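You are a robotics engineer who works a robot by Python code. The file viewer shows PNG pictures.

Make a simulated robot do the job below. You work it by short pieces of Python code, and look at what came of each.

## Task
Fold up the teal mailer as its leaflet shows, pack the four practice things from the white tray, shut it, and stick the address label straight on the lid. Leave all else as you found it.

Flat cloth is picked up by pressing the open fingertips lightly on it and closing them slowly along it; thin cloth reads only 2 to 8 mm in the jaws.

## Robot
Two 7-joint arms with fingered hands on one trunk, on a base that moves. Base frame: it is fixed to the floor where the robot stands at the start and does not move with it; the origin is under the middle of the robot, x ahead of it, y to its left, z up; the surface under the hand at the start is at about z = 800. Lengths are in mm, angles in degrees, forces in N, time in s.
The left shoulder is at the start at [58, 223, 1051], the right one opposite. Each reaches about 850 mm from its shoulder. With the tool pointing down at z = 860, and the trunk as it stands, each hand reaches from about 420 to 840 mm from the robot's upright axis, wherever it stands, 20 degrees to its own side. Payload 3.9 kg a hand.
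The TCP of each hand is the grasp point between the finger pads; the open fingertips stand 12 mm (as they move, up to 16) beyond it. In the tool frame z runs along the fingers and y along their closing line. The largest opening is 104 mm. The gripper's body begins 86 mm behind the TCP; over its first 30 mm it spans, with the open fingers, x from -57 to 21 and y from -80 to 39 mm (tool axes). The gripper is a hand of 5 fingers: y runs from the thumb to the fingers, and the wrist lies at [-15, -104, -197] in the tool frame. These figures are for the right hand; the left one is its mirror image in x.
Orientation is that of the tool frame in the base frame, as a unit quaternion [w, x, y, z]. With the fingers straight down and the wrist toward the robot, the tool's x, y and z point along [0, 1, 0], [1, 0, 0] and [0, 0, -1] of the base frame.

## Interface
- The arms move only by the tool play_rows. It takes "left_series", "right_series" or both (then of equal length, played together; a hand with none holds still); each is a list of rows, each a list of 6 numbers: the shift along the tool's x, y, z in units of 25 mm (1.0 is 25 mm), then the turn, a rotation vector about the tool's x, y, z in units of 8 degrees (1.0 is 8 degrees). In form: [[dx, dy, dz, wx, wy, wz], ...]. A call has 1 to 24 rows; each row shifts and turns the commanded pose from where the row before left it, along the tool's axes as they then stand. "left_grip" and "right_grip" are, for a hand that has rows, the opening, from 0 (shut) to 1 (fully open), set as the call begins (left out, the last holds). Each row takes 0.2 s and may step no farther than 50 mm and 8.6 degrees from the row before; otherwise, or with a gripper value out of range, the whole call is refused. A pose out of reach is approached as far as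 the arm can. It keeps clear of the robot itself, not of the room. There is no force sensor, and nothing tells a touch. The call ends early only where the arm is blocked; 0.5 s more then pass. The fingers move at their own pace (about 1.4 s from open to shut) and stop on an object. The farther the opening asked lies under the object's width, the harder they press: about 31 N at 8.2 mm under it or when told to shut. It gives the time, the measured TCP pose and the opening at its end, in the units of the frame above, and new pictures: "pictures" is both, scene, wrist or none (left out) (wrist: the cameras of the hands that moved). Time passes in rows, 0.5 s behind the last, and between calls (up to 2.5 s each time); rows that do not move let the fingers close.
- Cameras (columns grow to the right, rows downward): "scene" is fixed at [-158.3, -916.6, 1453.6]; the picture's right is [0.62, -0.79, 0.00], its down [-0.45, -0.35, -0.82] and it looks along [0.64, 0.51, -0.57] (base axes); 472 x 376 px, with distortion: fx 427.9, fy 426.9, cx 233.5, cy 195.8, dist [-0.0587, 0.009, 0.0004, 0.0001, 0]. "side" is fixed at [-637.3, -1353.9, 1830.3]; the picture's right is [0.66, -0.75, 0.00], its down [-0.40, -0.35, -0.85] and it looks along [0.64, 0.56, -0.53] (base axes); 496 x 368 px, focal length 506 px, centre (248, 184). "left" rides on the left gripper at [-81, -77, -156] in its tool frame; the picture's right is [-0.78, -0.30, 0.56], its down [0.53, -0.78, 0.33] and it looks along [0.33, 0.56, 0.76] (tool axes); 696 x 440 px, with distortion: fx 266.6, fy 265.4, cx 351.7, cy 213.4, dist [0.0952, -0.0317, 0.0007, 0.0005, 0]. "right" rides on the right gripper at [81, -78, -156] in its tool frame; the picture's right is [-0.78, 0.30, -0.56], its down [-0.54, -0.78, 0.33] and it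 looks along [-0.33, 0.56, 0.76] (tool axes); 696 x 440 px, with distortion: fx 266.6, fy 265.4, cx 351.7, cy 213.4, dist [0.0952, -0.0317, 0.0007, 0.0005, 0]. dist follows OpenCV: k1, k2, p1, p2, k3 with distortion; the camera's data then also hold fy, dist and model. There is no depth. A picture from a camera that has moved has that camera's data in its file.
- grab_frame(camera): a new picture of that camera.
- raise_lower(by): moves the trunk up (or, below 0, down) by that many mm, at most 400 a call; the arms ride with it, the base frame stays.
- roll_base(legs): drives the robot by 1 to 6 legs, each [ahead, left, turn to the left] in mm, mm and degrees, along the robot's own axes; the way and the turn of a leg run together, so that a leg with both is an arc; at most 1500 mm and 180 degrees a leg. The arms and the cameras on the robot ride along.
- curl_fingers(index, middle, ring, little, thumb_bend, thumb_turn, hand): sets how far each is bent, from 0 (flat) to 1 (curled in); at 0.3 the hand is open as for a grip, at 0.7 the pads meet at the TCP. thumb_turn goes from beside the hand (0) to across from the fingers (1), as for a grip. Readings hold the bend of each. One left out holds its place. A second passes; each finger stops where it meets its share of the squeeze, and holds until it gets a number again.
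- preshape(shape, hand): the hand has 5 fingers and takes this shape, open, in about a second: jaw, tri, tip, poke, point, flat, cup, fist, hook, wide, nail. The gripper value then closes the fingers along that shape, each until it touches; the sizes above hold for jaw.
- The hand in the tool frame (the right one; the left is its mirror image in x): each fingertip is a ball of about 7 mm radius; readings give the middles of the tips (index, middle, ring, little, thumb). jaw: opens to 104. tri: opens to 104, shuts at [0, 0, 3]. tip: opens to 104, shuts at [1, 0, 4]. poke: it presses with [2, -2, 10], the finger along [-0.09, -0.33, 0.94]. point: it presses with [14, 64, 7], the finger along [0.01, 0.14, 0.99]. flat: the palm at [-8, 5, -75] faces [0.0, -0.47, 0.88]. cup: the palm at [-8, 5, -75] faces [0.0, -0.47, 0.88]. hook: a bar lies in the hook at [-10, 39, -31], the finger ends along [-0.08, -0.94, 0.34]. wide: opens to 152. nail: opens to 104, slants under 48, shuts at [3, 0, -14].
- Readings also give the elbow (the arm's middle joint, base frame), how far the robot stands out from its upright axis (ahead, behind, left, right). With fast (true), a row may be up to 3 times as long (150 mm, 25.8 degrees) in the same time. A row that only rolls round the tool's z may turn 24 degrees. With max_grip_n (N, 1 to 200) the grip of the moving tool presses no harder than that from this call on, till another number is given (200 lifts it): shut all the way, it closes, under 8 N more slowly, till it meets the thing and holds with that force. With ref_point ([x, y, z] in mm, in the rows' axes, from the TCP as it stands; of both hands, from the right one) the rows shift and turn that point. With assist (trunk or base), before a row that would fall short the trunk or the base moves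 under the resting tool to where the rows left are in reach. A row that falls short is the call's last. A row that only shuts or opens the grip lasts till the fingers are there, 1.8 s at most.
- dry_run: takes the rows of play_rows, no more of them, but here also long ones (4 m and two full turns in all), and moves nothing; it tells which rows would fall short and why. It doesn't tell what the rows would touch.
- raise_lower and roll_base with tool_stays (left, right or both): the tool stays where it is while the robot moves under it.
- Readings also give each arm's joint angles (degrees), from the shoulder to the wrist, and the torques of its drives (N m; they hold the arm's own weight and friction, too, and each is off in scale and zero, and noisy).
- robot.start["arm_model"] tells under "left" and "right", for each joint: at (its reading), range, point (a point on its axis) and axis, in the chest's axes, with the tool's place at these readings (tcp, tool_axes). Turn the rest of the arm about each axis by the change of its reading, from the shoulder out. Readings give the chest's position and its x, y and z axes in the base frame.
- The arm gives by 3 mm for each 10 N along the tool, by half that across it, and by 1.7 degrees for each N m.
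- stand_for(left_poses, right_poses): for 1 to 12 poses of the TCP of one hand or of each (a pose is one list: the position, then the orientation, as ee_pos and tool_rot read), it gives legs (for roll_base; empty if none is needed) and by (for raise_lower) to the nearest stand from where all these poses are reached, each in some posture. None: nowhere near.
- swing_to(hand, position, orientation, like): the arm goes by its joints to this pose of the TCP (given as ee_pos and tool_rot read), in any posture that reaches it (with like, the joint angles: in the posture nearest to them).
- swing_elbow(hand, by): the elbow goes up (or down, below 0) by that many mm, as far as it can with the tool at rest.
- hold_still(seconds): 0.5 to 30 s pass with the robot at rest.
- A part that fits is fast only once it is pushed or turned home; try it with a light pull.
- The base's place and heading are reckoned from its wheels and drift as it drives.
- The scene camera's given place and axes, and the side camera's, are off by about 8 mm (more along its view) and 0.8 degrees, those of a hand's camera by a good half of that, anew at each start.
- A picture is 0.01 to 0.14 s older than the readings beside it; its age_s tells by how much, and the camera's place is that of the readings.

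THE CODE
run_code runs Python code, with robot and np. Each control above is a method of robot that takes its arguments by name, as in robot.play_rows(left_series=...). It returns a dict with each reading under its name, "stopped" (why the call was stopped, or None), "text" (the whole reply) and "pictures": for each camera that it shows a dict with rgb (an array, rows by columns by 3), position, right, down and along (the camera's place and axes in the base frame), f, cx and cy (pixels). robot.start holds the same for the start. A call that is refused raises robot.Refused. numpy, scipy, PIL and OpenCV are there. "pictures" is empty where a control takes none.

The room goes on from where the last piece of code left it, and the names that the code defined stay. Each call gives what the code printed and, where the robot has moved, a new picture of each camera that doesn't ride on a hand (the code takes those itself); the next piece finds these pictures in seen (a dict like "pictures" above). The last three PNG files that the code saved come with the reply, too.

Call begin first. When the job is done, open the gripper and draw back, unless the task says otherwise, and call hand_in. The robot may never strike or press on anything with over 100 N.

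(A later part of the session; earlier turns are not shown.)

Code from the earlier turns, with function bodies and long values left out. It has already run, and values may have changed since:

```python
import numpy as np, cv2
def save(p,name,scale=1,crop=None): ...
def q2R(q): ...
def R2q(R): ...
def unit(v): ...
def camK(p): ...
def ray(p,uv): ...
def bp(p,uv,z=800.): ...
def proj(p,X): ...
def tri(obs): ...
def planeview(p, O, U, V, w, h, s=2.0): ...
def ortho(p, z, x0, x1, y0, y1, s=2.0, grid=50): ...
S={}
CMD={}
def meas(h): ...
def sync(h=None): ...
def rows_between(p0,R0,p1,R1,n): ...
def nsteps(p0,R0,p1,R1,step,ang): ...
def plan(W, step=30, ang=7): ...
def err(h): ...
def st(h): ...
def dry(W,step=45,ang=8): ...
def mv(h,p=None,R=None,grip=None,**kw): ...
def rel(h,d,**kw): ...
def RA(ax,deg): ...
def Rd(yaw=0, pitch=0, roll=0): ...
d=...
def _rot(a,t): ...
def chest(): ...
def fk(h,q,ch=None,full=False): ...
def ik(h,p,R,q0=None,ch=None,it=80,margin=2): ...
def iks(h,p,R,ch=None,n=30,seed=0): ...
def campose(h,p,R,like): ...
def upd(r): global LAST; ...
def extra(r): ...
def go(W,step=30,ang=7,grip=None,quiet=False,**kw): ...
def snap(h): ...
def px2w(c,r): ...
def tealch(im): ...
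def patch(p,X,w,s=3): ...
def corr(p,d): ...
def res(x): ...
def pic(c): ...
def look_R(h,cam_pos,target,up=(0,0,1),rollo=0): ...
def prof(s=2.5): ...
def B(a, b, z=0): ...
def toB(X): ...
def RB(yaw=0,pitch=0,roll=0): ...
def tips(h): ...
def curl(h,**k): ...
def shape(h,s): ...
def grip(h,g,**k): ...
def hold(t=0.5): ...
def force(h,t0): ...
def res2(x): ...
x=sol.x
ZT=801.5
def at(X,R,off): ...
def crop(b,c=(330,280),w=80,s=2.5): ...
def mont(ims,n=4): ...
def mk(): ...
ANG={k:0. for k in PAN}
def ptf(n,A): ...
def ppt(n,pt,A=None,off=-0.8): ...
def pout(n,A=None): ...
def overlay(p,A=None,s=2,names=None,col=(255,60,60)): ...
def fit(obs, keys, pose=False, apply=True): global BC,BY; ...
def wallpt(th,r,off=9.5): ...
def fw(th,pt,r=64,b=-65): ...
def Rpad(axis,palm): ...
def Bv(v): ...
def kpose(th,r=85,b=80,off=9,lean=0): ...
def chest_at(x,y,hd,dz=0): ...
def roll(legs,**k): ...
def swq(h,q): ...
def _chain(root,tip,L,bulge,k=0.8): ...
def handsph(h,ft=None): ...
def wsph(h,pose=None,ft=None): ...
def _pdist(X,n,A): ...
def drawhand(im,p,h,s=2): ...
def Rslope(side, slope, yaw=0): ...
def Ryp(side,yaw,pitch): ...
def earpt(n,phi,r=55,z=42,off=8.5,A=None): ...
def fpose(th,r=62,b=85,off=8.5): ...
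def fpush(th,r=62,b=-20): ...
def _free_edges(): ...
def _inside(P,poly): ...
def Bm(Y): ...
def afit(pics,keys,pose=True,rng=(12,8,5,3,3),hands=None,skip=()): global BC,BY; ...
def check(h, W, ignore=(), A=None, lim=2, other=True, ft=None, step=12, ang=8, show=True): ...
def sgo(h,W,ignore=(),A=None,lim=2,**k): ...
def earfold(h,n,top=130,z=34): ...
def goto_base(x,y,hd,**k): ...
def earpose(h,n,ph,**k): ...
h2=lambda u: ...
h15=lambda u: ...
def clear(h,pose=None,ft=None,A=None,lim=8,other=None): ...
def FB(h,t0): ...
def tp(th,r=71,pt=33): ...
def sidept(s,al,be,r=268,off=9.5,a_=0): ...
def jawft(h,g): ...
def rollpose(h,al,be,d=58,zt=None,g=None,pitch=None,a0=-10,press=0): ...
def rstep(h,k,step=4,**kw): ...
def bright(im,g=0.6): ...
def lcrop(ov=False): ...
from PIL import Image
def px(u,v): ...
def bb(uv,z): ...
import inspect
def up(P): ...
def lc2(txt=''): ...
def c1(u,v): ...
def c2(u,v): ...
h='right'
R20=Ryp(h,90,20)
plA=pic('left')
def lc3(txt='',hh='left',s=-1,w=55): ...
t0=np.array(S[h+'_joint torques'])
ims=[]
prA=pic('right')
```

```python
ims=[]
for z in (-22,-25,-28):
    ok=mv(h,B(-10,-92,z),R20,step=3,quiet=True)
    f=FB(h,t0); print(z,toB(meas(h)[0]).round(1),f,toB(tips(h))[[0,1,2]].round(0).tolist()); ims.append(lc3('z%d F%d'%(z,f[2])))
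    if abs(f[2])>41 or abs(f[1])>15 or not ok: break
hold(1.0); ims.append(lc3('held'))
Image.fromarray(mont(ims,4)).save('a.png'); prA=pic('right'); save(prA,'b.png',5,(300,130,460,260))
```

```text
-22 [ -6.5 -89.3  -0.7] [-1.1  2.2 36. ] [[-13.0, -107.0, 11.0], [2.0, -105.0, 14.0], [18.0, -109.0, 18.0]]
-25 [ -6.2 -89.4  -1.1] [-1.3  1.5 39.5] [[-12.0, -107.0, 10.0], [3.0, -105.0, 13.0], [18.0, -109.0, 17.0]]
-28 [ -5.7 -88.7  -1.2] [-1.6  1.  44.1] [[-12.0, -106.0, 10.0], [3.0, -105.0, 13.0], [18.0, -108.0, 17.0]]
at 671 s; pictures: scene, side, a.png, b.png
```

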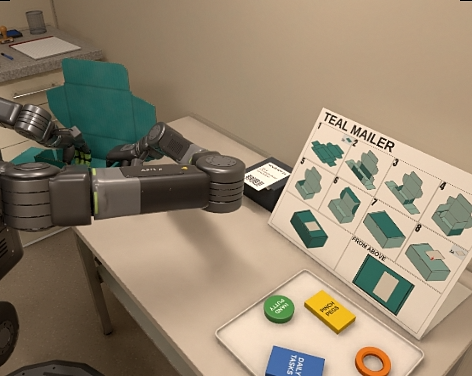

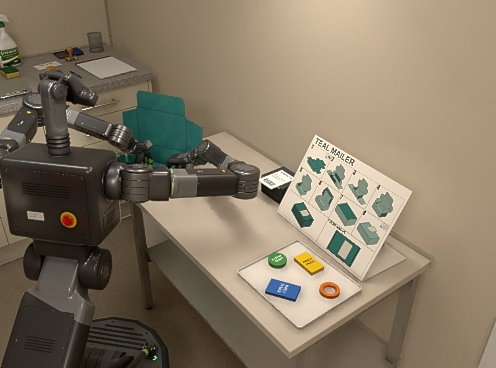

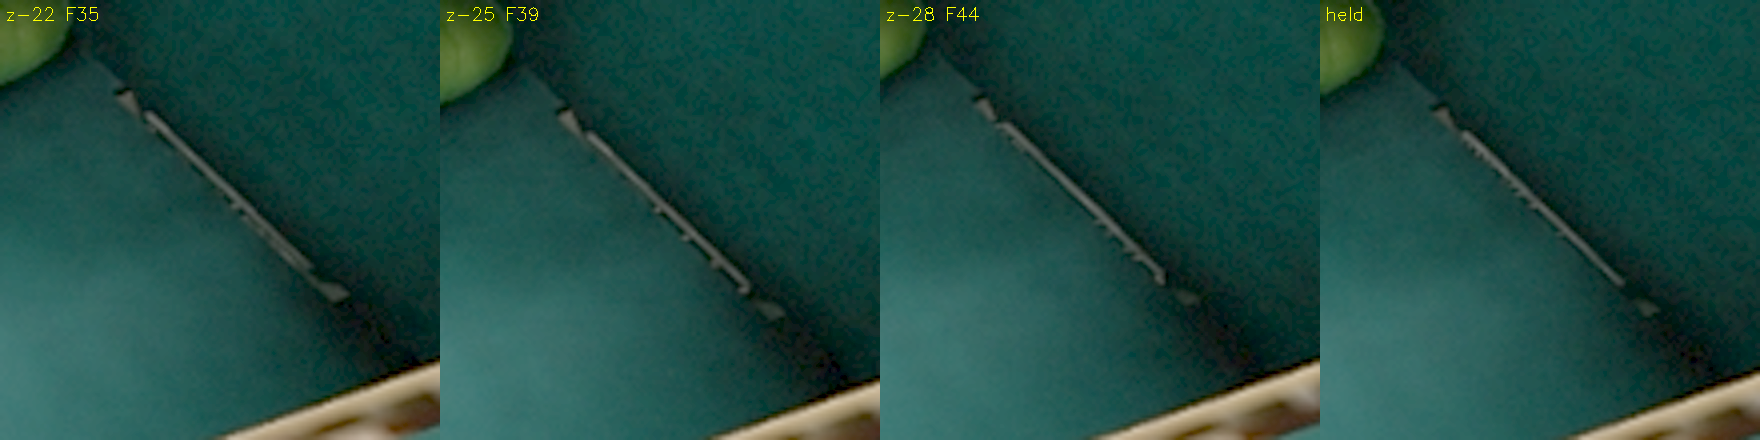

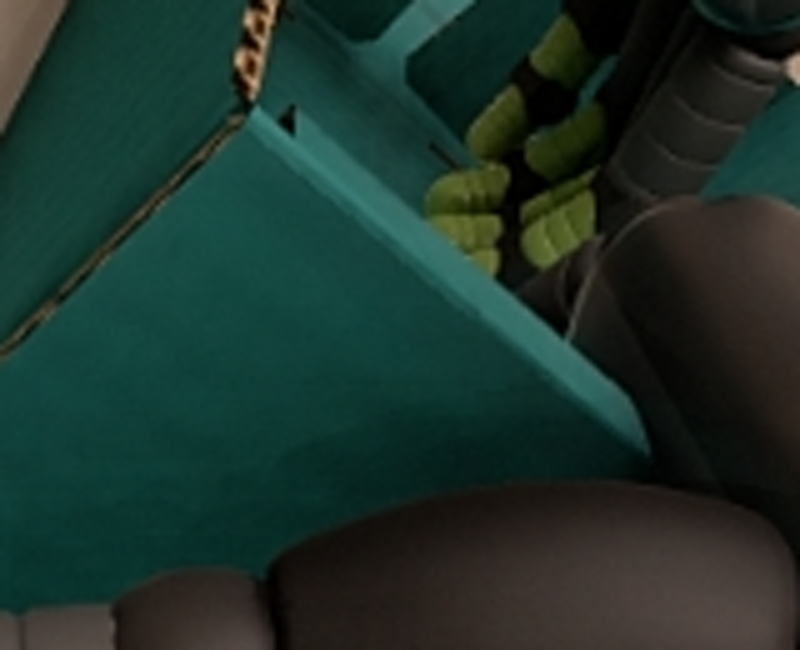

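```python
ims=[]
for b_,z in [(-90,-12),(-87,-2),(-84,8),(-78,12),(-70,16)]:
    ok=mv(h,B(-10,b_,z),R20,step=4,quiet=True)
    f=FB(h,t0); print(z,toB(meas(h)[0]).round(1),f,toB(tips(h))[[0,1,2]].round(0).tolist()); ims.append(lc3('b%d z%d F%d'%(b_,z,f[2])))
hold(1.0); ims.append(lc3('held'))
Image.fromarray(mont(ims,3)).save('a.png'); prA=pic('right'); save(prA,'b.png',2)
```

```text
-12 [ -6.8 -88.8  -0.4] [ 0.8  1.2 17.3] [[-13.0, -106.0, 11.0], [2.0, -105.0, 14.0], [17.0, -109.0, 18.0]]
-2 [ -8.7 -87.9   1.2] [-0.2 -2.2  6.8] [[-15.0, -105.0, 13.0], [0.0, -104.0, 15.0], [15.0, -107.0, 17.0]]
8 [ -9.2 -83.5   8.9] [ 0.  -1.1  0.7] [[-15.0, -101.0, 20.0], [0.0, -100.0, 23.0], [15.0, -103.0, 26.0]]
12 [ -8.9 -77.8  12.1] [-0.2 -1.5  1.1] [[-15.0, -95.0, 23.0], [1.0, -94.0, 26.0], [16.0, -98.0, 29.0]]
16 [ -7.7 -72.5  17.1] [ -1.4 -10.4   3. ] [[-13.0, -90.0, 28.0], [2.0, -89.0, 31.0], [17.0, -92.0, 34.0]]
at 678 s; pictures: scene, side, a.png, b.png
```

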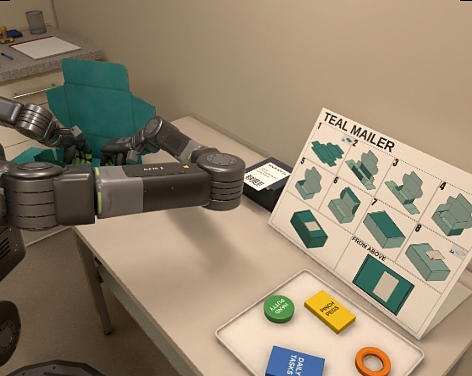

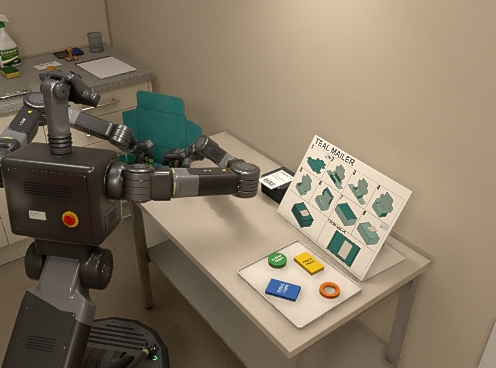

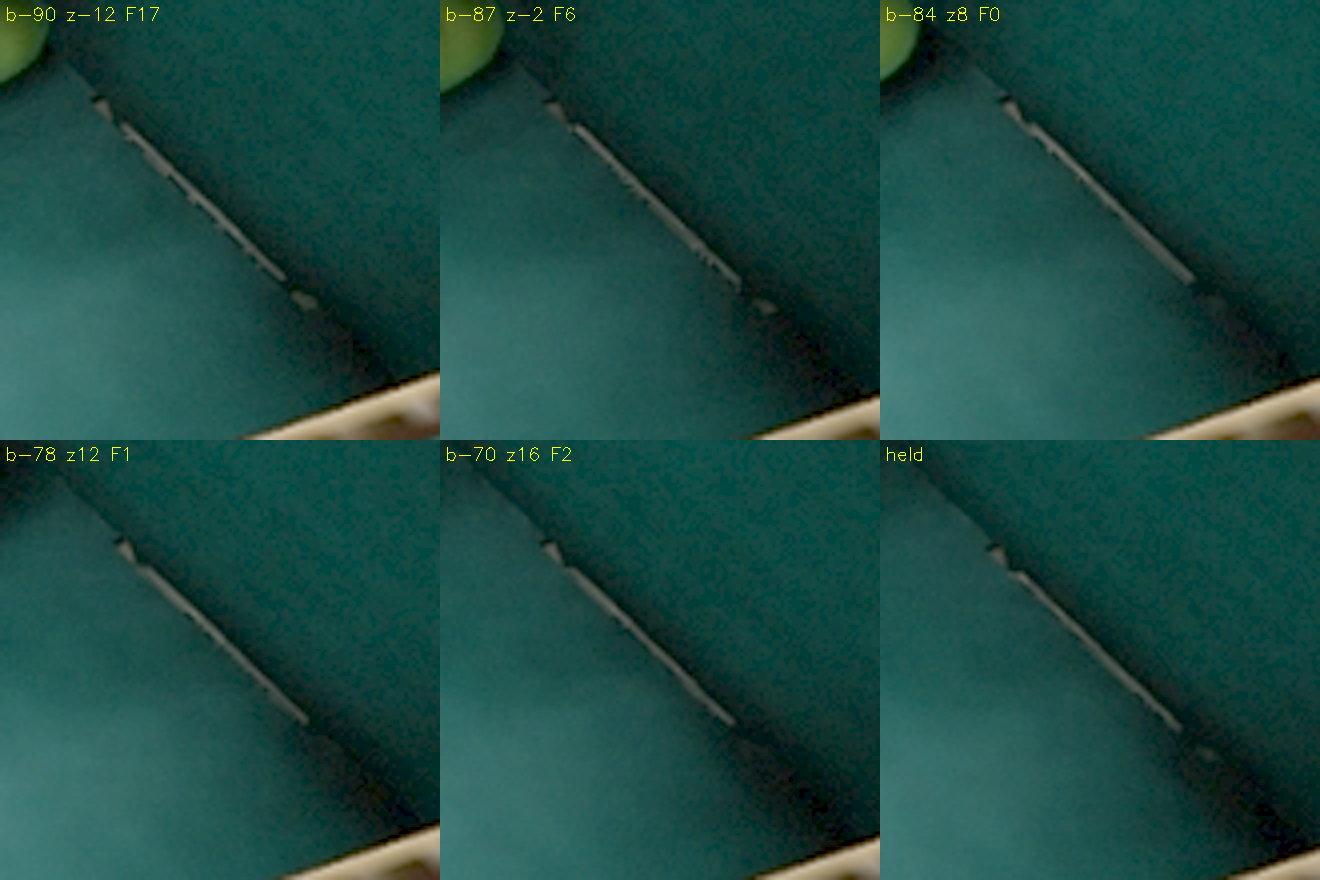

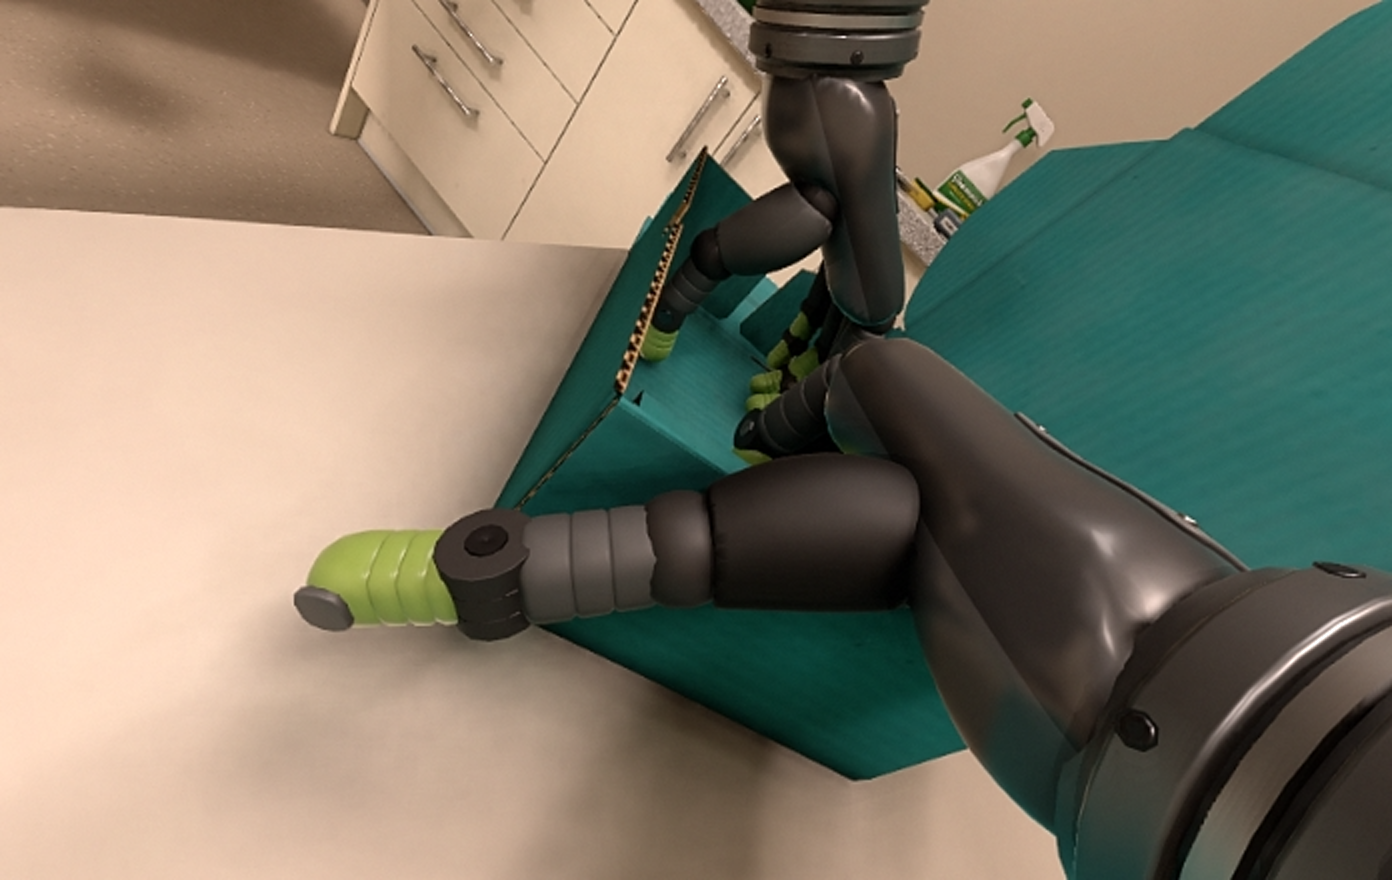

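```python
mv(h,B(-10,-80,20),R20,step=5,quiet=True); print(FB(h,t0)); v1=pic('right')
mv(h,B(-10,-80,45),R20,step=8,quiet=True)
mv(h,B(-5,-70,60),Ryp(h,90,-5),step=8,ang=4,quiet=True); print(FB(h,t0)); v2=pic('right')
ims=[]
for v in (v1,v2):
    u=proj(v,B(-74,-117,82)).astype(int); print(u-20,toB(v['position']))
    ims.append(bright(cv2.resize(v['rgb'][u[1]-20:u[1]+20,u[0]-20:u[0]+20],None,fx=16,fy=16,interpolation=cv2.INTER_CUBIC),0.7))
Image.fromarray(mont(ims,2)).save('b.png')
plA=pic('left'); u=proj(plA,B(-41,-112,0)).astype(int)
Image.fromarray(bright(cv2.resize(plA['rgb'][u[1]-45:u[1]+45,u[0]-45:u[0]+45],None,fx=11,fy=11,interpolation=cv2.INTER_CUBIC),0.5)).save('a.png')
save({'rgb':bright(plA['rgb'],0.6)},'l.png',2)
```

```text
[-0.1 -1.   0.5]
[-2.1 -1.7  0.7]
[296 170] [ -95.8 -209.2  144.7]
[209 261] [ -91.4 -133.9  228.1]
at 683 s; pictures: scene, side, b.png, a.png, l.png
```

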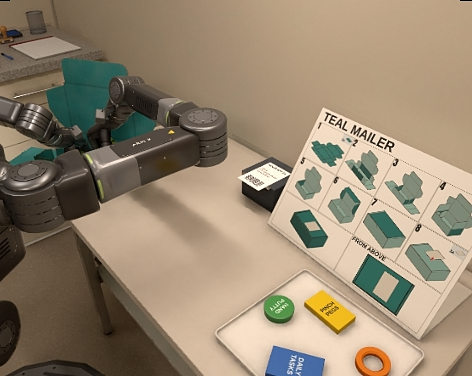

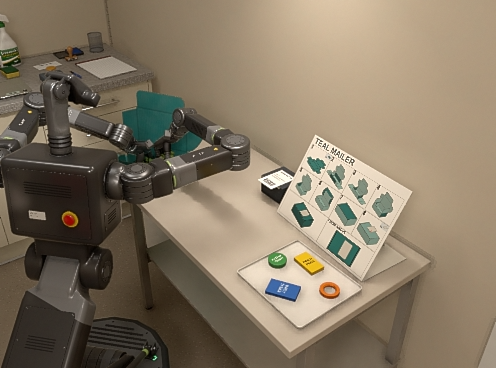

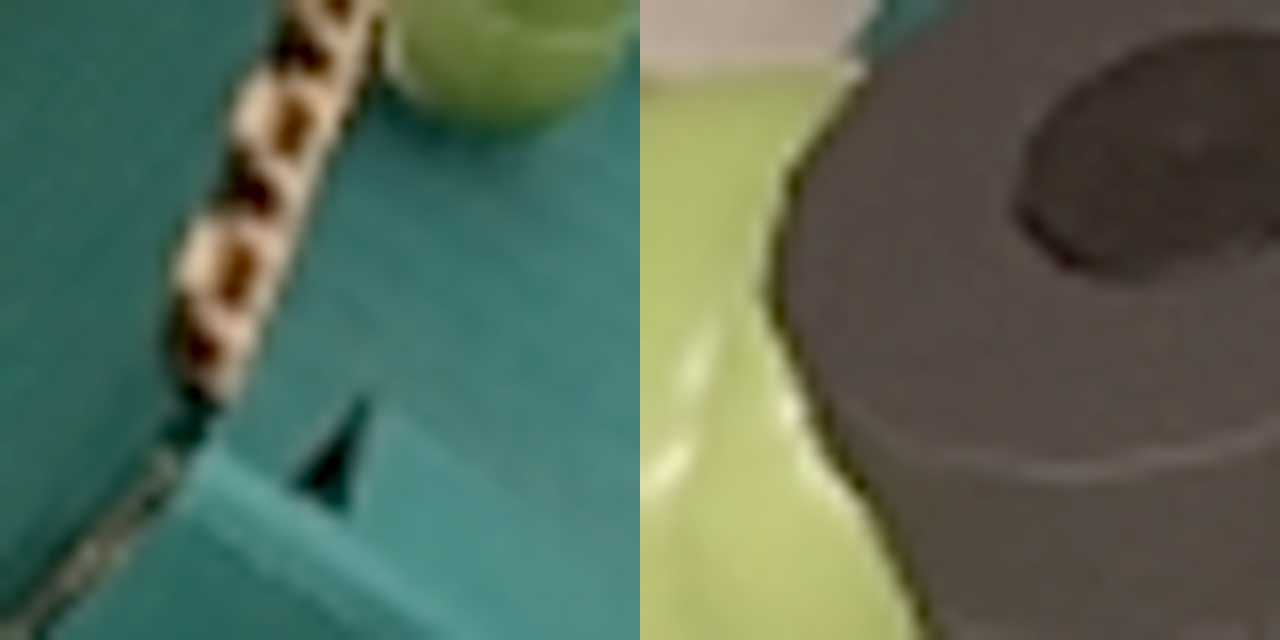

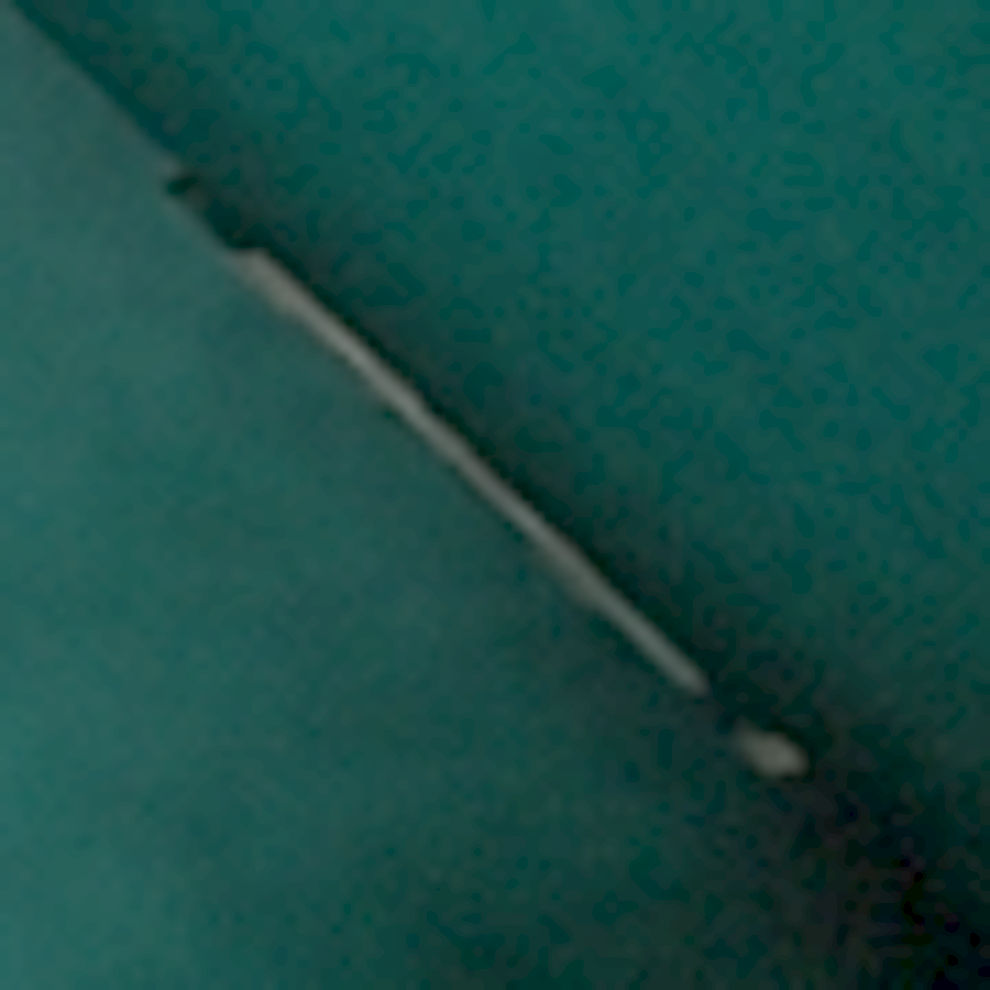

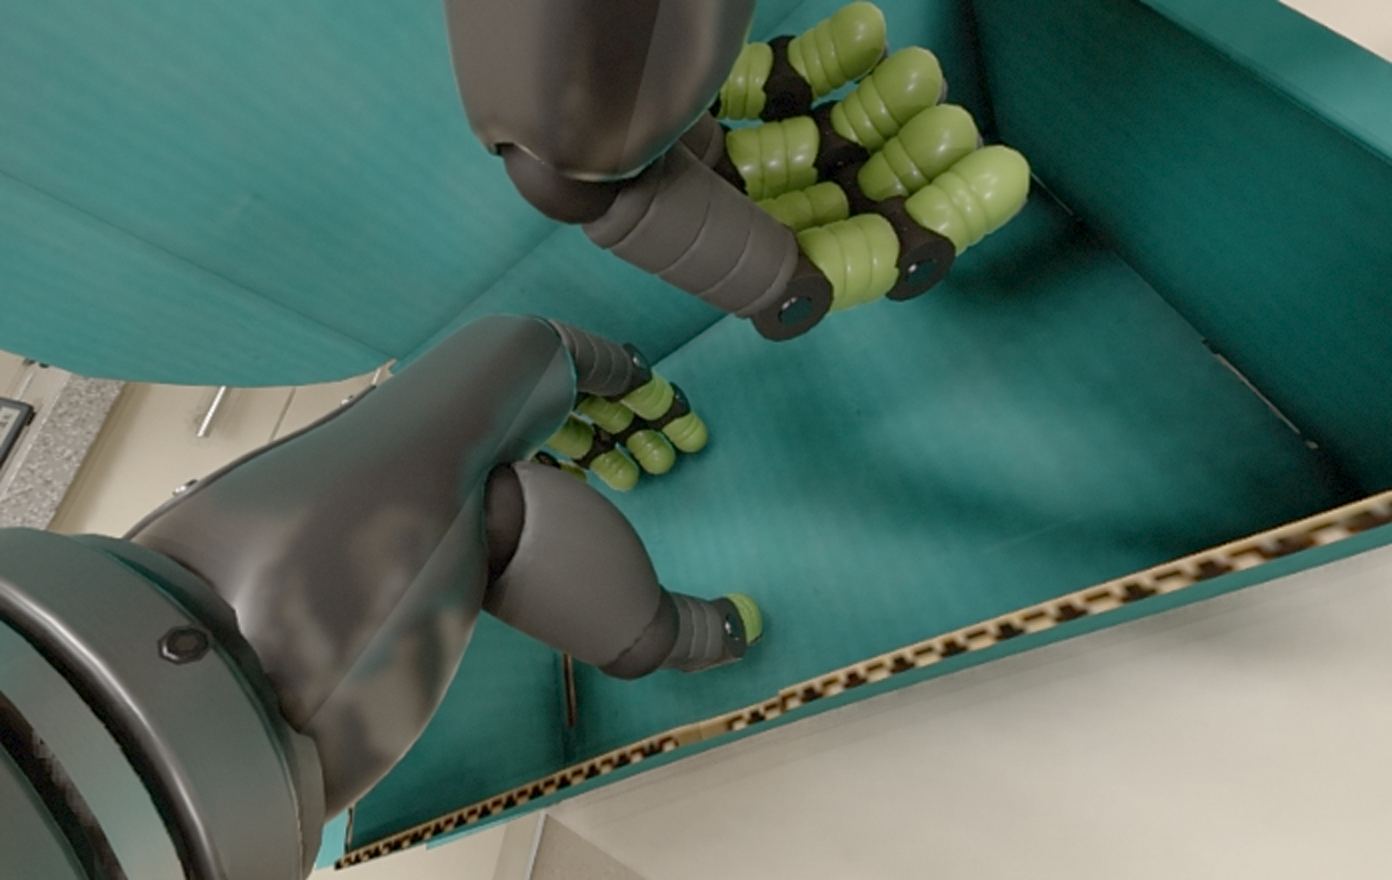

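```python
def bpa(p,uv,a):
    c=toB(p['position']); q=toB(bp(p,uv,ZT)); t=(a-c[0])/(q[0]-c[0]); return c+t*(q-c)
for a in (-72.5,-73.5):
    s1=bpa(v1,np.array([296+352/16-.5,170+515/16-.5]),a); s2=bpa(v1,np.array([296+372/16-.5,170+400/16-.5]),a); print(s1,s2,np.degrees(np.arctan2((s2-s1)[2],(s2-s1)[1])))
u0=u-45
def q(x,y,z): return toB(bp(plA,u0+np.array([x,y])/11-0.5,ZT+z)).round(2)
print('slot',q(165,188,0),q(778,782,0))
for z in (-1,0,1,2): print(z,q(240,252,z),q(708,692,z))
```

```text
[ -72.5 -124.4   82.9] [ -72.5 -118.    81.7] -10.475729517781467
[ -73.5 -128.    85.5] [ -73.5 -121.9   84.4] -10.475729517781478
slot [ -22.4 -111.8    0. ] [ -54.6 -111.8    0. ]
-1 [ -26.2 -112.3   -1. ] [ -50.4 -112.7   -1. ]
0 [ -26.5 -112.     0. ] [ -50.6 -112.3    0. ]
1 [ -26.9 -111.7    1. ] [ -50.8 -112.     1. ]
2 [ -27.2 -111.3    2. ] [ -51.  -111.7    2. ]
at 683 s; pictures: none, as the robot has not moved
```

```python
ANG.update(SR=90,PR=92,IR=88)
sgo('right',[(B(-10,-70,130),Ryp('right',90,0))],step=20,ignore=('IR:','SR:','PR:','eFR','eKR'))
shape('right','jaw'); grip('right',0.55)
sgo('left',[(B(-3,35,40),RB(0,0)),(B(-15,70,130),RB(-30,5))],step=20,ignore=('base:',))
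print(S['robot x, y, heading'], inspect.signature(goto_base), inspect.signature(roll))
sgo('right',[(B(-30,-90,140),RB(30,5))],step=20)
x,y,hd=S['robot x, y, heading']; 
d=RA([0,0,1],-hd)@np.array([-76-x,-120-y,0]); print(d)
roll([[float(d[0]),float(d[1]),float(10-hd)]],tool_stays='both'); sync(); st('left'); st('right'); print(S['robot x, y, heading'])
```

```text
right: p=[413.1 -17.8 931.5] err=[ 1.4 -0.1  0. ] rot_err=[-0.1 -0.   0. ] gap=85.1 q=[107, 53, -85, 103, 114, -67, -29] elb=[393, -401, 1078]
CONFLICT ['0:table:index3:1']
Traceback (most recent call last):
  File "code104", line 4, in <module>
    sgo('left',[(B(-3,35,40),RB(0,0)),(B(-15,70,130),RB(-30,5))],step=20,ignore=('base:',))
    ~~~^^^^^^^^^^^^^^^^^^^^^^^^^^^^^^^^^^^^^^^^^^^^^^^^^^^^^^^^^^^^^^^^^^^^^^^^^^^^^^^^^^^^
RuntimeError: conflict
at 687 s; pictures: scene, side
```

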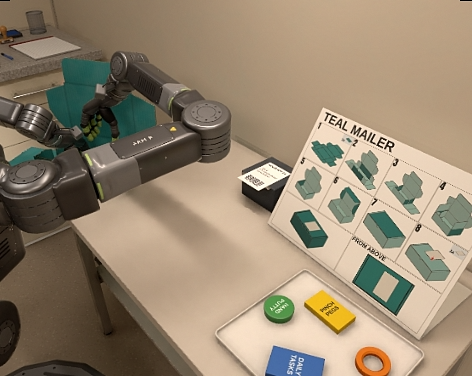

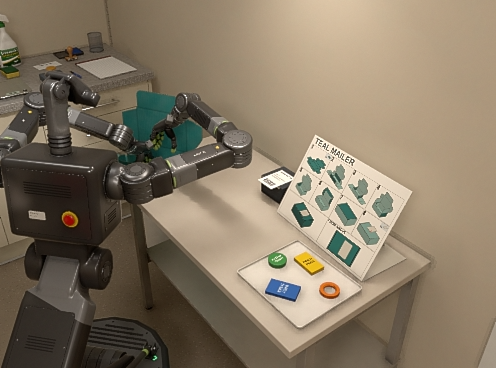

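```python
sgo('right',[(B(-15,-140,150),Ryp('right',75,5))],step=20,lim=0)
sgo('left',[(B(-3,35,40),RB(0,0)),(B(-15,70,130),RB(-30,5))],step=20,ignore=('base:','table:'))
sgo('right',[(B(-30,-120,150),RB(40,5))],step=20)
x,y,hd=S['robot x, y, heading']; 
d=RA([0,0,1],-hd)@np.array([-76-x,-120-y,0]); print(d)
roll([[float(d[0]),float(d[1]),float(10-hd)]],tool_stays='both'); sync(); st('left'); st('right'); print(S['robot x, y, heading'])
```

```text
right: p=[428.6 -83.7 952.8] err=[-0.6  2.   1.3] rot_err=[-0.2 -0.3  0.1] gap=57.0 q=[107, 69, -82, 112, 112, -64, -20] elb=[352, -481, 1069]
left: p=[360.4 114.1 932.1] err=[-2.1  0.7  0.6] rot_err=[ 0.   0.1 -0.2] gap=55.7 q=[119, 30, -100, 109, 77, -52, 45] elb=[19, 355, 1141]
right: p=[409.4 -70.3 952.7] err=[0.8 1.2 1.2] rot_err=[ 0.1 -0.  -0.2] gap=57.0 q=[115, 68, -87, 129, 80, -65, 39] elb=[355, -478, 1088]
[10.1 14.7  0. ]
roll None {} [-73.3, -117.7, 10.1]
left: p=[362.2 114.5 932.1] err=[0. 0. 0.] rot_err=[0. 0. 0.] gap=55.7 q=[122, 58, -102, 128, 70, -62, 57] elb=[71, 407, 1126]
right: p=[409.2 -69.3 952.1] err=[0. 0. 0.] rot_err=[0. 0. 0.] gap=57.2 q=[110, 40, -87, 114, 82, -59, 30] elb=[306, -478, 1106]
[-73.3, -117.7, 10.1]
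at 696 s; pictures: scene, side
```

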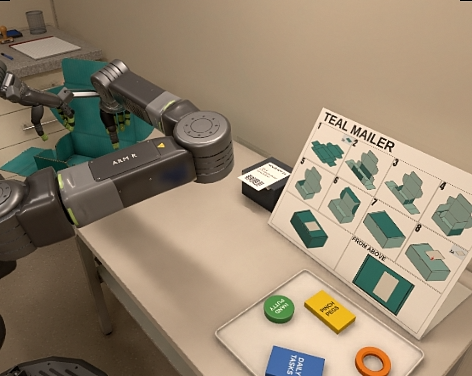

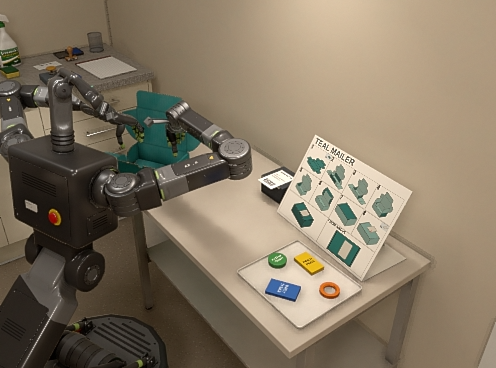

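```python
sgo('left',[(B(-25,200,150),RB(-60,10)),(B(-20,300,140),RB(-85,25))],step=25)
sgo('right',[(B(-15,-55,140),RB(10,0))],step=25)
plA=pic('left'); prA=pic('right')
afit([plA,prA],['F','K','lid','eFL','eKL'],skip=('IR','PR','eFR','eKR'))
Image.fromarray(overlay(plA)).save('a.png'); Image.fromarray(overlay(prA)).save('b.png')
```

```text
left: p=[283.1 331.3 940.3] err=[-1.6  1.4 -1.2] rot_err=[-0.1 -0.2  0. ] gap=55.7 q=[109, 86, -97, 88, 151, -77, -80] elb=[-72, 436, 1061]
right: p=[401.7  -5.7 942.3] err=[-0.5 -0.6  0.8] rot_err=[ 0.   0.3 -0.1] gap=57.2 q=[114, 21, -91, 108, 70, -77, 73] elb=[332, -376, 1135]
{'F': 88.1, 'K': 85.6, 'lid': 0.8, 'eFL': 86.7, 'eKL': 88.9} [400.3  52.9] 18.99 med 0.53 n 375
at 701 s; pictures: scene, side, a.png, b.png
```

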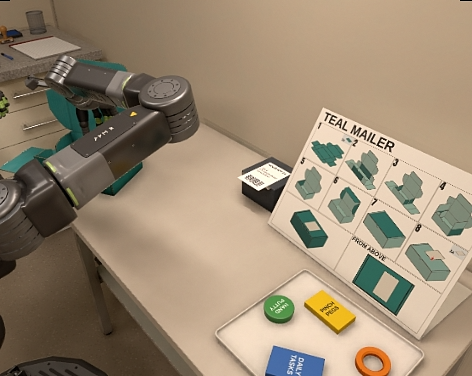

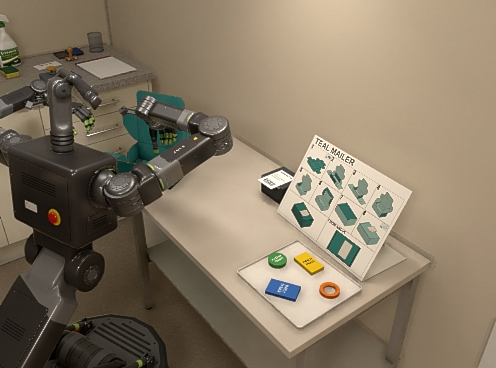

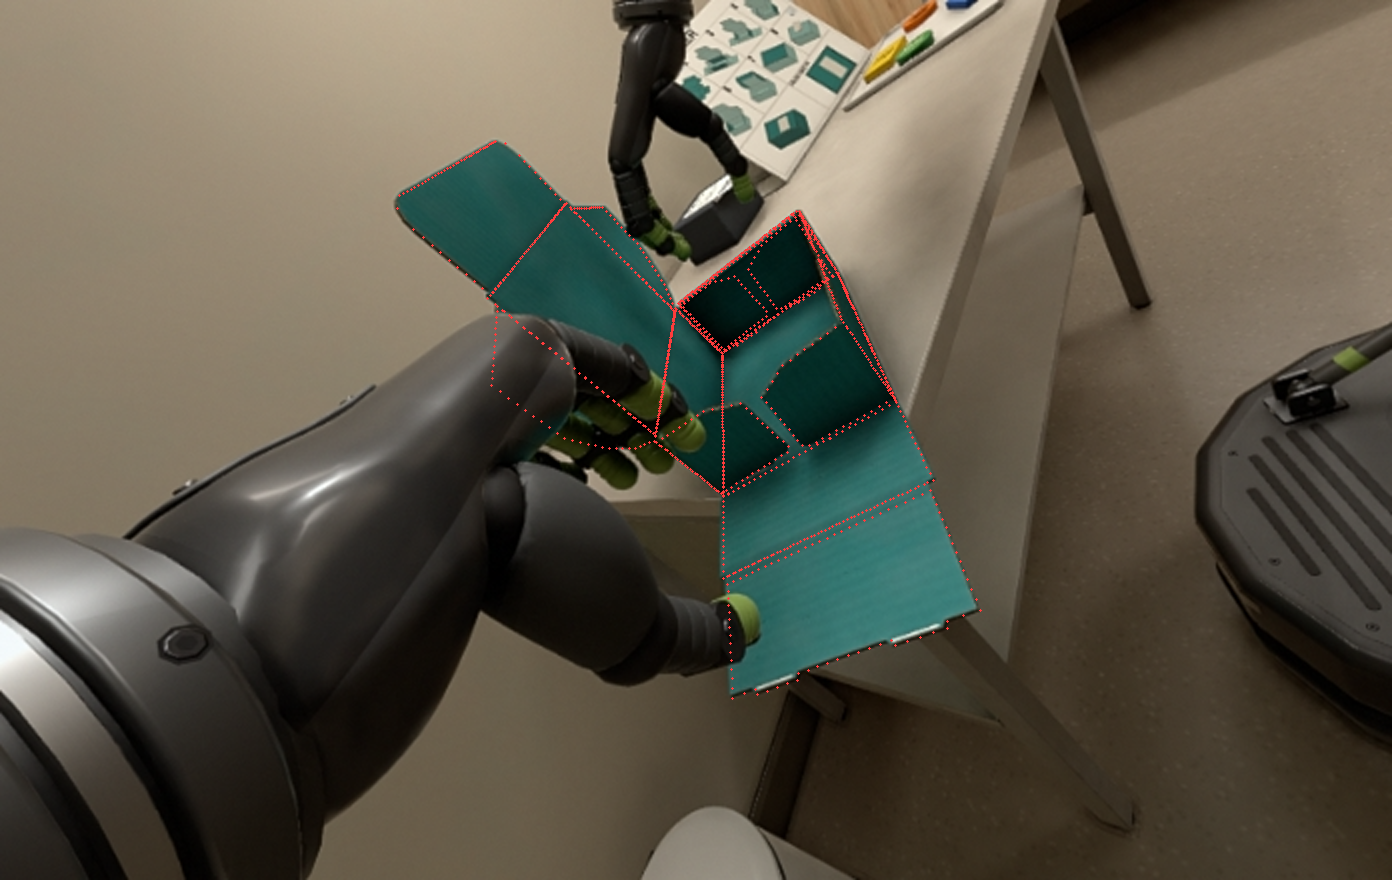

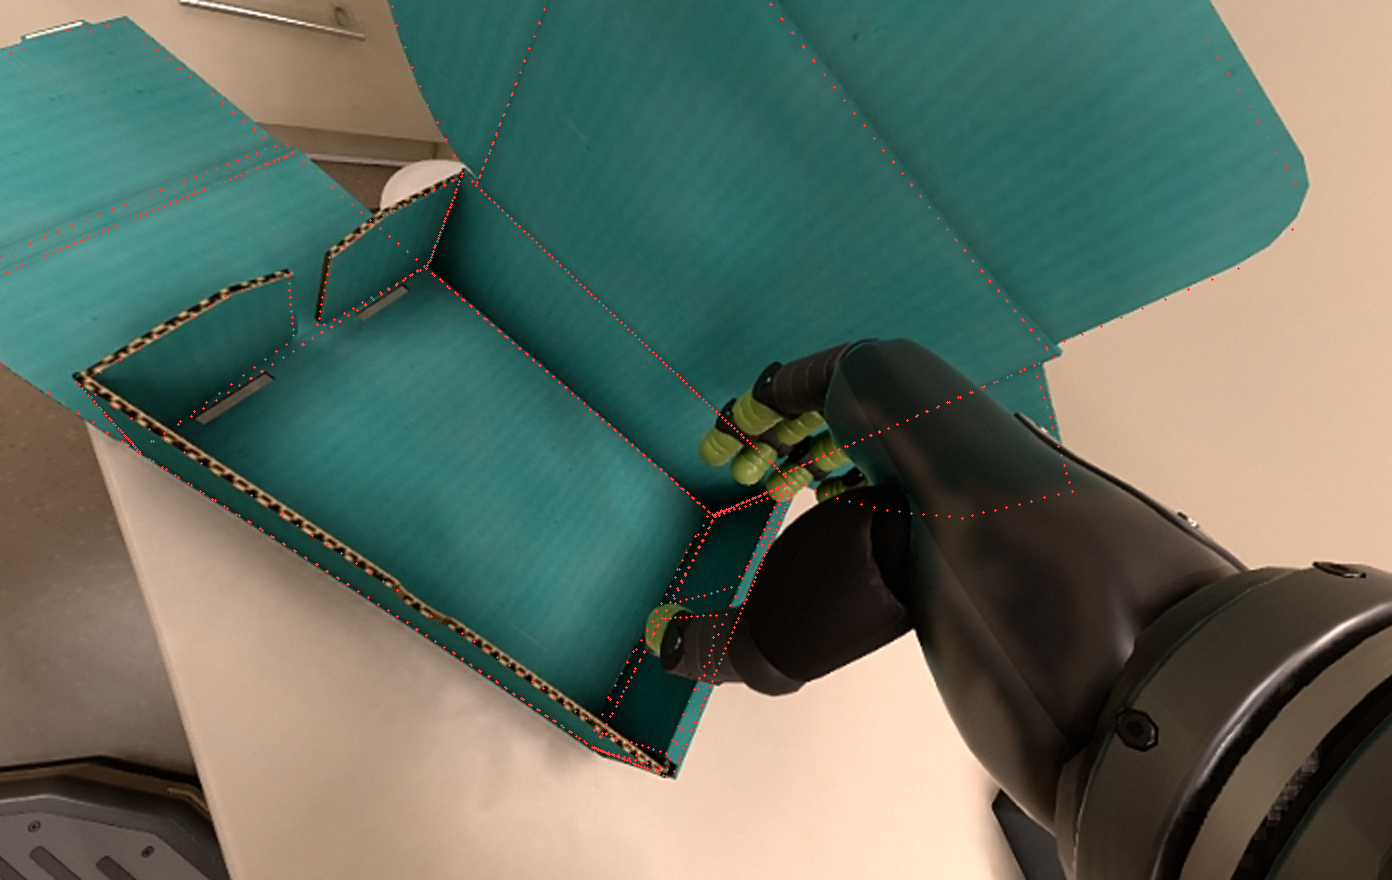

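```python
sgo('right',[(B(-3,-40,70),RB(0,0)),(B(-3,-40,25),RB(0,0))],step=20); hold(0.5)
t0R=np.array(S['right_joint torques'])
mv('right',B(-3,-40,2),RB(0,0),step=5,quiet=True); print('R',FB('right',t0R))
h='left'
shape(h,'flat'); ftF=np.array(S['left_fingertips']); print(ftF,S['left_bend'])
print([ (j['range']) for j in robot.start['arm_model']['left']['joints']] if 'joints' in robot.start['arm_model']['left'] else robot.start['arm_model']['left'])
for al,be in [(0,0),(15,10),(30,20),(50,30),(70,35),(90,40),(90,60),(90,80)]:
    P,A_=sidept(1,al,be,r=232,off=8); print(al,be,P.round(0))
```

```text
right: p=[409.7  12.1 825.3] err=[-0.7 -2.  -1.2] rot_err=[0.  0.3 0.4] gap=57.2 q=[103, 14, -100, 104, 54, -76, 88] elb=[344, -338, 1075]
R [-0.3 -2.4 18.2]
[[-11.8  94.5 -21.8]
 [ 11.4 104.1 -17.2]
 [ 33.2  94.6 -21. ]
 [ 54.   72.3 -31.8]
 [-46.4  53.3 -44.9]] [0.02, 0.02, 0.03, 0.07, 0.34, 0.16]
{'at': [97.71, -0.51, -47.93, 81.41, 39.38, -115.19, 54.39], 'range': [[-66.0, 170.0], [-23.0, 147.0], [-147.0, 147.0], [2.0, 144.0], [-164.0, 164.0], [-115.0, 115.0], [-172.0, 172.0]], 'point': [[39.3, 155.6, 0.2], [39.3, 225.1, 0.1], [136.7, 224.2, 13.3], [362.0, 207.4, 57.5], [386.9, 138.4, 123.7], [397.6, -12.6, 263.0], [437.6, -12.7, 225.2]], 'axis': [[-0.0003, -1.0, 0.0019], [-0.1347, 0.002, 0.9909], [-0.9908, 0.009, -0.1347], [0.0939, -0.6715, -0.735], [-0.0521, 0.734, -0.6772], [-0.5583, -0.5837, -0.5897], [-0.7271, 0.0019, 0.6865]], 'slides': [False, False, False, False, False, False, False], 'tcp': [533.6, -28.0, 86.1], 'tool_axes': [[0.0003, 1.0, -0.0025], [0.9859, 0.0001, 0.1676], [0.1676, -0.0025, -0.9859]]}
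0 0 [  0. 232.  -9.]
15 10 [  0. 230.  26.]
30 20 [  0. 217.  58.]
50 30 [  0. 186.  91.]
70 35 [  0. 148. 108.]
90 40 [  0. 107. 110.]
90 60 [  0.  98. 105.]
90 80 [ 0. 91. 97.]
at 706 s; pictures: scene, side
```

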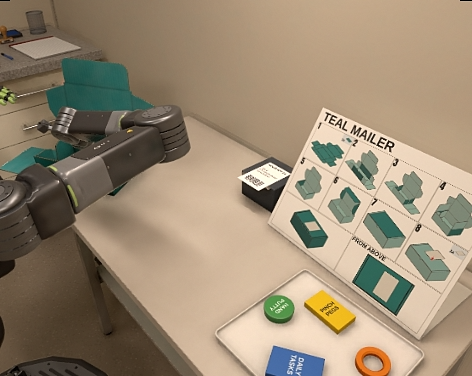

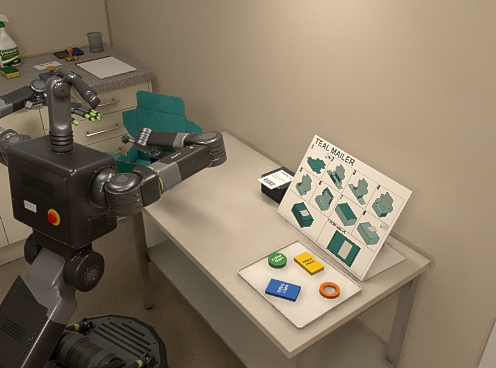

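```python
def pushpose(al,be,pitch,yaw=75,r=236,off=7.5,a_=5):
    P,A_=sidept(1,al,be,r=r,off=off,a_=a_); return at(B(*P),Ryp('left',yaw,pitch),ftF[1]),A_
seq=[(0,0,57,20),(0,0,57,8),(15,3,57,7.5),(30,5,55,7.5),(50,6,50,7.5),(70,6,45,7.5),(88,6,38,7.5),(90,25,32,7.5),(90,45,26,7.5),(90,65,18,7.5),(90,82,12,7.5)]
for yaw in (75,60):
    pre=[at(B(-25,335,90),Ryp('left',yaw,35),ftF[1]),at(B(-25,335,-10),Ryp('left',yaw,52),ftF[1]),at(B(-20,315,-28),Ryp('left',yaw,57),ftF[1])]
    PP=[pushpose(al,be,p,yaw,off=o) for al,be,p,o in seq]
    print(yaw,dry({'left':pre+[w for w,_ in PP]}))
    q=np.array(S['left_joint angles'],float)
    for w in pre: print('pre',toB(w[0]).round(),clear('left',w,ftF,ANG,lim=10,other=wsph('right')))
    for (w,A_),s_ in zip(PP,seq): print(s_,toB(w[0]).round(),clear('left',w,ftF,{**ANG,**A_},lim=8,other=wsph('right')))
```

```text
75 every row is in reach
left fingertips at the last pose, as now bent (base frame): [[350.0, 130.0, 900.0], [375.0, 134.0, 898.0], [388.0, 154.0, 900.0], [392.0, 187.0, 906.0], [297.0, 148.0, 914.0]]
pre [-56. 405.  16.] 
pre [ -49.  381. -103.] table:wrist:-117
pre [ -42.  353. -125.] table:wrist:-158
(0, 0, 57, 20) [ -17.  274. -117.] table:wrist:-151
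(0, 0, 57, 8) [ -17.  274. -105.] IL:middle3:-0 IL:middle2:4 IL:index3:5 table:wrist:-139
(15, 3, 57, 7.5) [-17. 272. -73.] IL:middle3:-1 IL:index3:5 IL:middle2:8 table:wrist:-106
(30, 5, 55, 7.5) [-18. 264. -41.] IL:middle3:-1 IL:index3:5 table:wrist:-67
(50, 6, 50, 7.5) [-20. 247.  -4.] IL:middle3:-1 IL:index3:4 table:wrist:-11
(70, 6, 45, 7.5) [-22. 220.  22.] IL:middle3:-1 IL:index3:4
(88, 6, 38, 7.5) [-25. 194.  38.] IL:middle3:-1 IL:index3:3
(90, 25, 32, 7.5) [-27. 186.  46.] IL:middle3:-1 IL:index3:3
(90, 45, 26, 7.5) [-28. 181.  51.] IL:middle3:-1 IL:index3:2
(90, 65, 18, 7.5) [-30. 179.  56.] IL:middle3:-1 IL:index3:2 IL:ring3:6
(90, 82, 12, 7.5) [-31. 178.  57.] IL:middle3:-1 IL:index3:2 IL:ring3:3
60 every row is in reach
left fingertips at the last pose, as now bent (base frame): [[352.0, 123.0, 901.0], [375.0, 134.0, 898.0], [382.0, 157.0, 900.0], [377.0, 189.0, 906.0], [296.0, 127.0, 914.0]]
pre [-73. 395.  16.] 
pre [ -60.  373. -103.] table:wrist:-117
pre [ -51.  346. -125.] table:wrist:-158
(0, 0, 57, 20) [ -26.  267. -117.] table:wrist:-151
(0, 0, 57, 8) [ -26.  267. -105.] IL:middle3:-0 IL:middle2:4 IL:index3:5 table:wrist:-139
(15, 3, 57, 7.5) [-26. 265. -73.] IL:middle3:-1 IL:index3:3 IL:middle2:7 table:wrist:-106
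(30, 5, 55, 7.5) [-28. 257. -41.] IL:middle3:-1 IL:index3:1 table:wrist:-67
(50, 6, 50, 7.5) [-32. 239.  -4.] IL:index3:-1 IL:middle3:-1 table:wrist:-11
(70, 6, 45, 7.5) [-36. 211.  22.] IL:index3:-3 IL:middle3:-1
(88, 6, 38, 7.5) [-41. 184.  38.] IL:index3:-4 IL:middle3:-1 IL:index2:8
(90, 25, 32, 7.5) [-44. 175.  46.] IL:index3:-4 IL:middle3:-1 IL:index2:7
(90, 45, 26, 7.5) [-48. 170.  51.] IL:index3:-3 IL:middle3:-1 IL:index2:7
(90, 65, 18, 7.5) [-52. 167.  56.] IL:middle3:-1 IL:index3:-1
(90, 82, 12, 7.5) [-54. 166.  57.] PL:ring3:8 IL:middle3:-1 IL:index3:1 IL:ring3:4
at 706 s; pictures: scene, side
```

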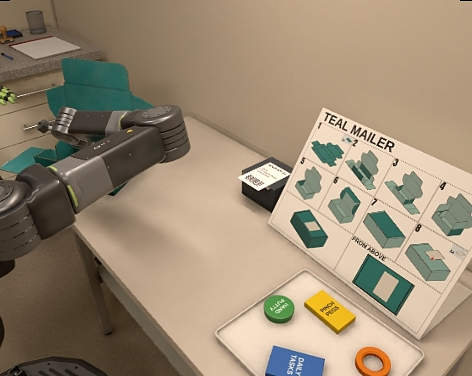

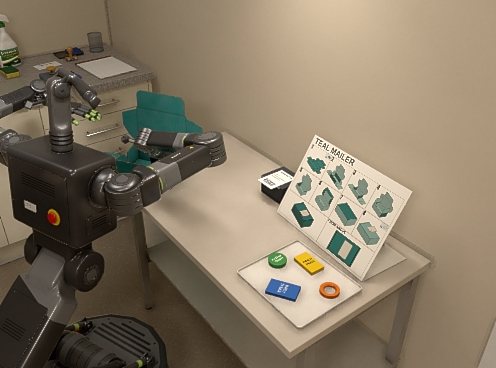

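```python
print('bin',tri([(plA,np.array([355,420])),(prA,np.array([212,95]))]))
yaw=75
pre=[at(B(-25,335,90),Ryp('left',yaw,35),ftF[1]),at(B(-25,335,-10),Ryp('left',yaw,50),ftF[1]),at(B(-20,315,-28),Ryp('left',yaw,55),ftF[1])]
PP=[pushpose(al,be,p,yaw,off=o) for al,be,p,o in seq]
mv('right',B(-3,-40,-2),RB(0,0),step=5,quiet=True)
assert go({'left':pre+[PP[0][0]]},step=25,ang=6)
print(toB(tips('left')).round().tolist())
assert go({'left':[w for w,_ in PP[1:5]]},step=10,ang=4)
ANG.update(PP[4][1])
plA=pic('left'); prA=pic('right'); print(FB('right',t0R))
Image.fromarray(overlay(plA)).save('a.png'); Image.fromarray(overlay(prA)).save('b.png')
```

```text
bin (array([585.5, 386.8, 567.5]), [7.95589650050032, 7.9558965005004])
left: p=[293.9 304.8 685.3] err=[-1.2 -1.6  1.3] rot_err=[0.3 0.1 0.2] gap=0.1 q=[15, 39, 5, 58, 133, -91, -106] elb=[-46, 321, 808]
[[-22.0, 238.0, -23.0], [3.0, 235.0, -17.0], [22.0, 249.0, -21.0], [37.0, 276.0, -32.0], [-59.0, 270.0, -43.0]]
left: p=[297.9 279.4 797.2] err=[-3.2 -0.4  0.1] rot_err=[-0.2  0.   0.3] gap=0.1 q=[6, 49, 10, 88, 134, -74, -86] elb=[-93, 355, 841]
[-0.7  0.  23.5]
at 718 s; pictures: scene, side, a.png, b.png
```

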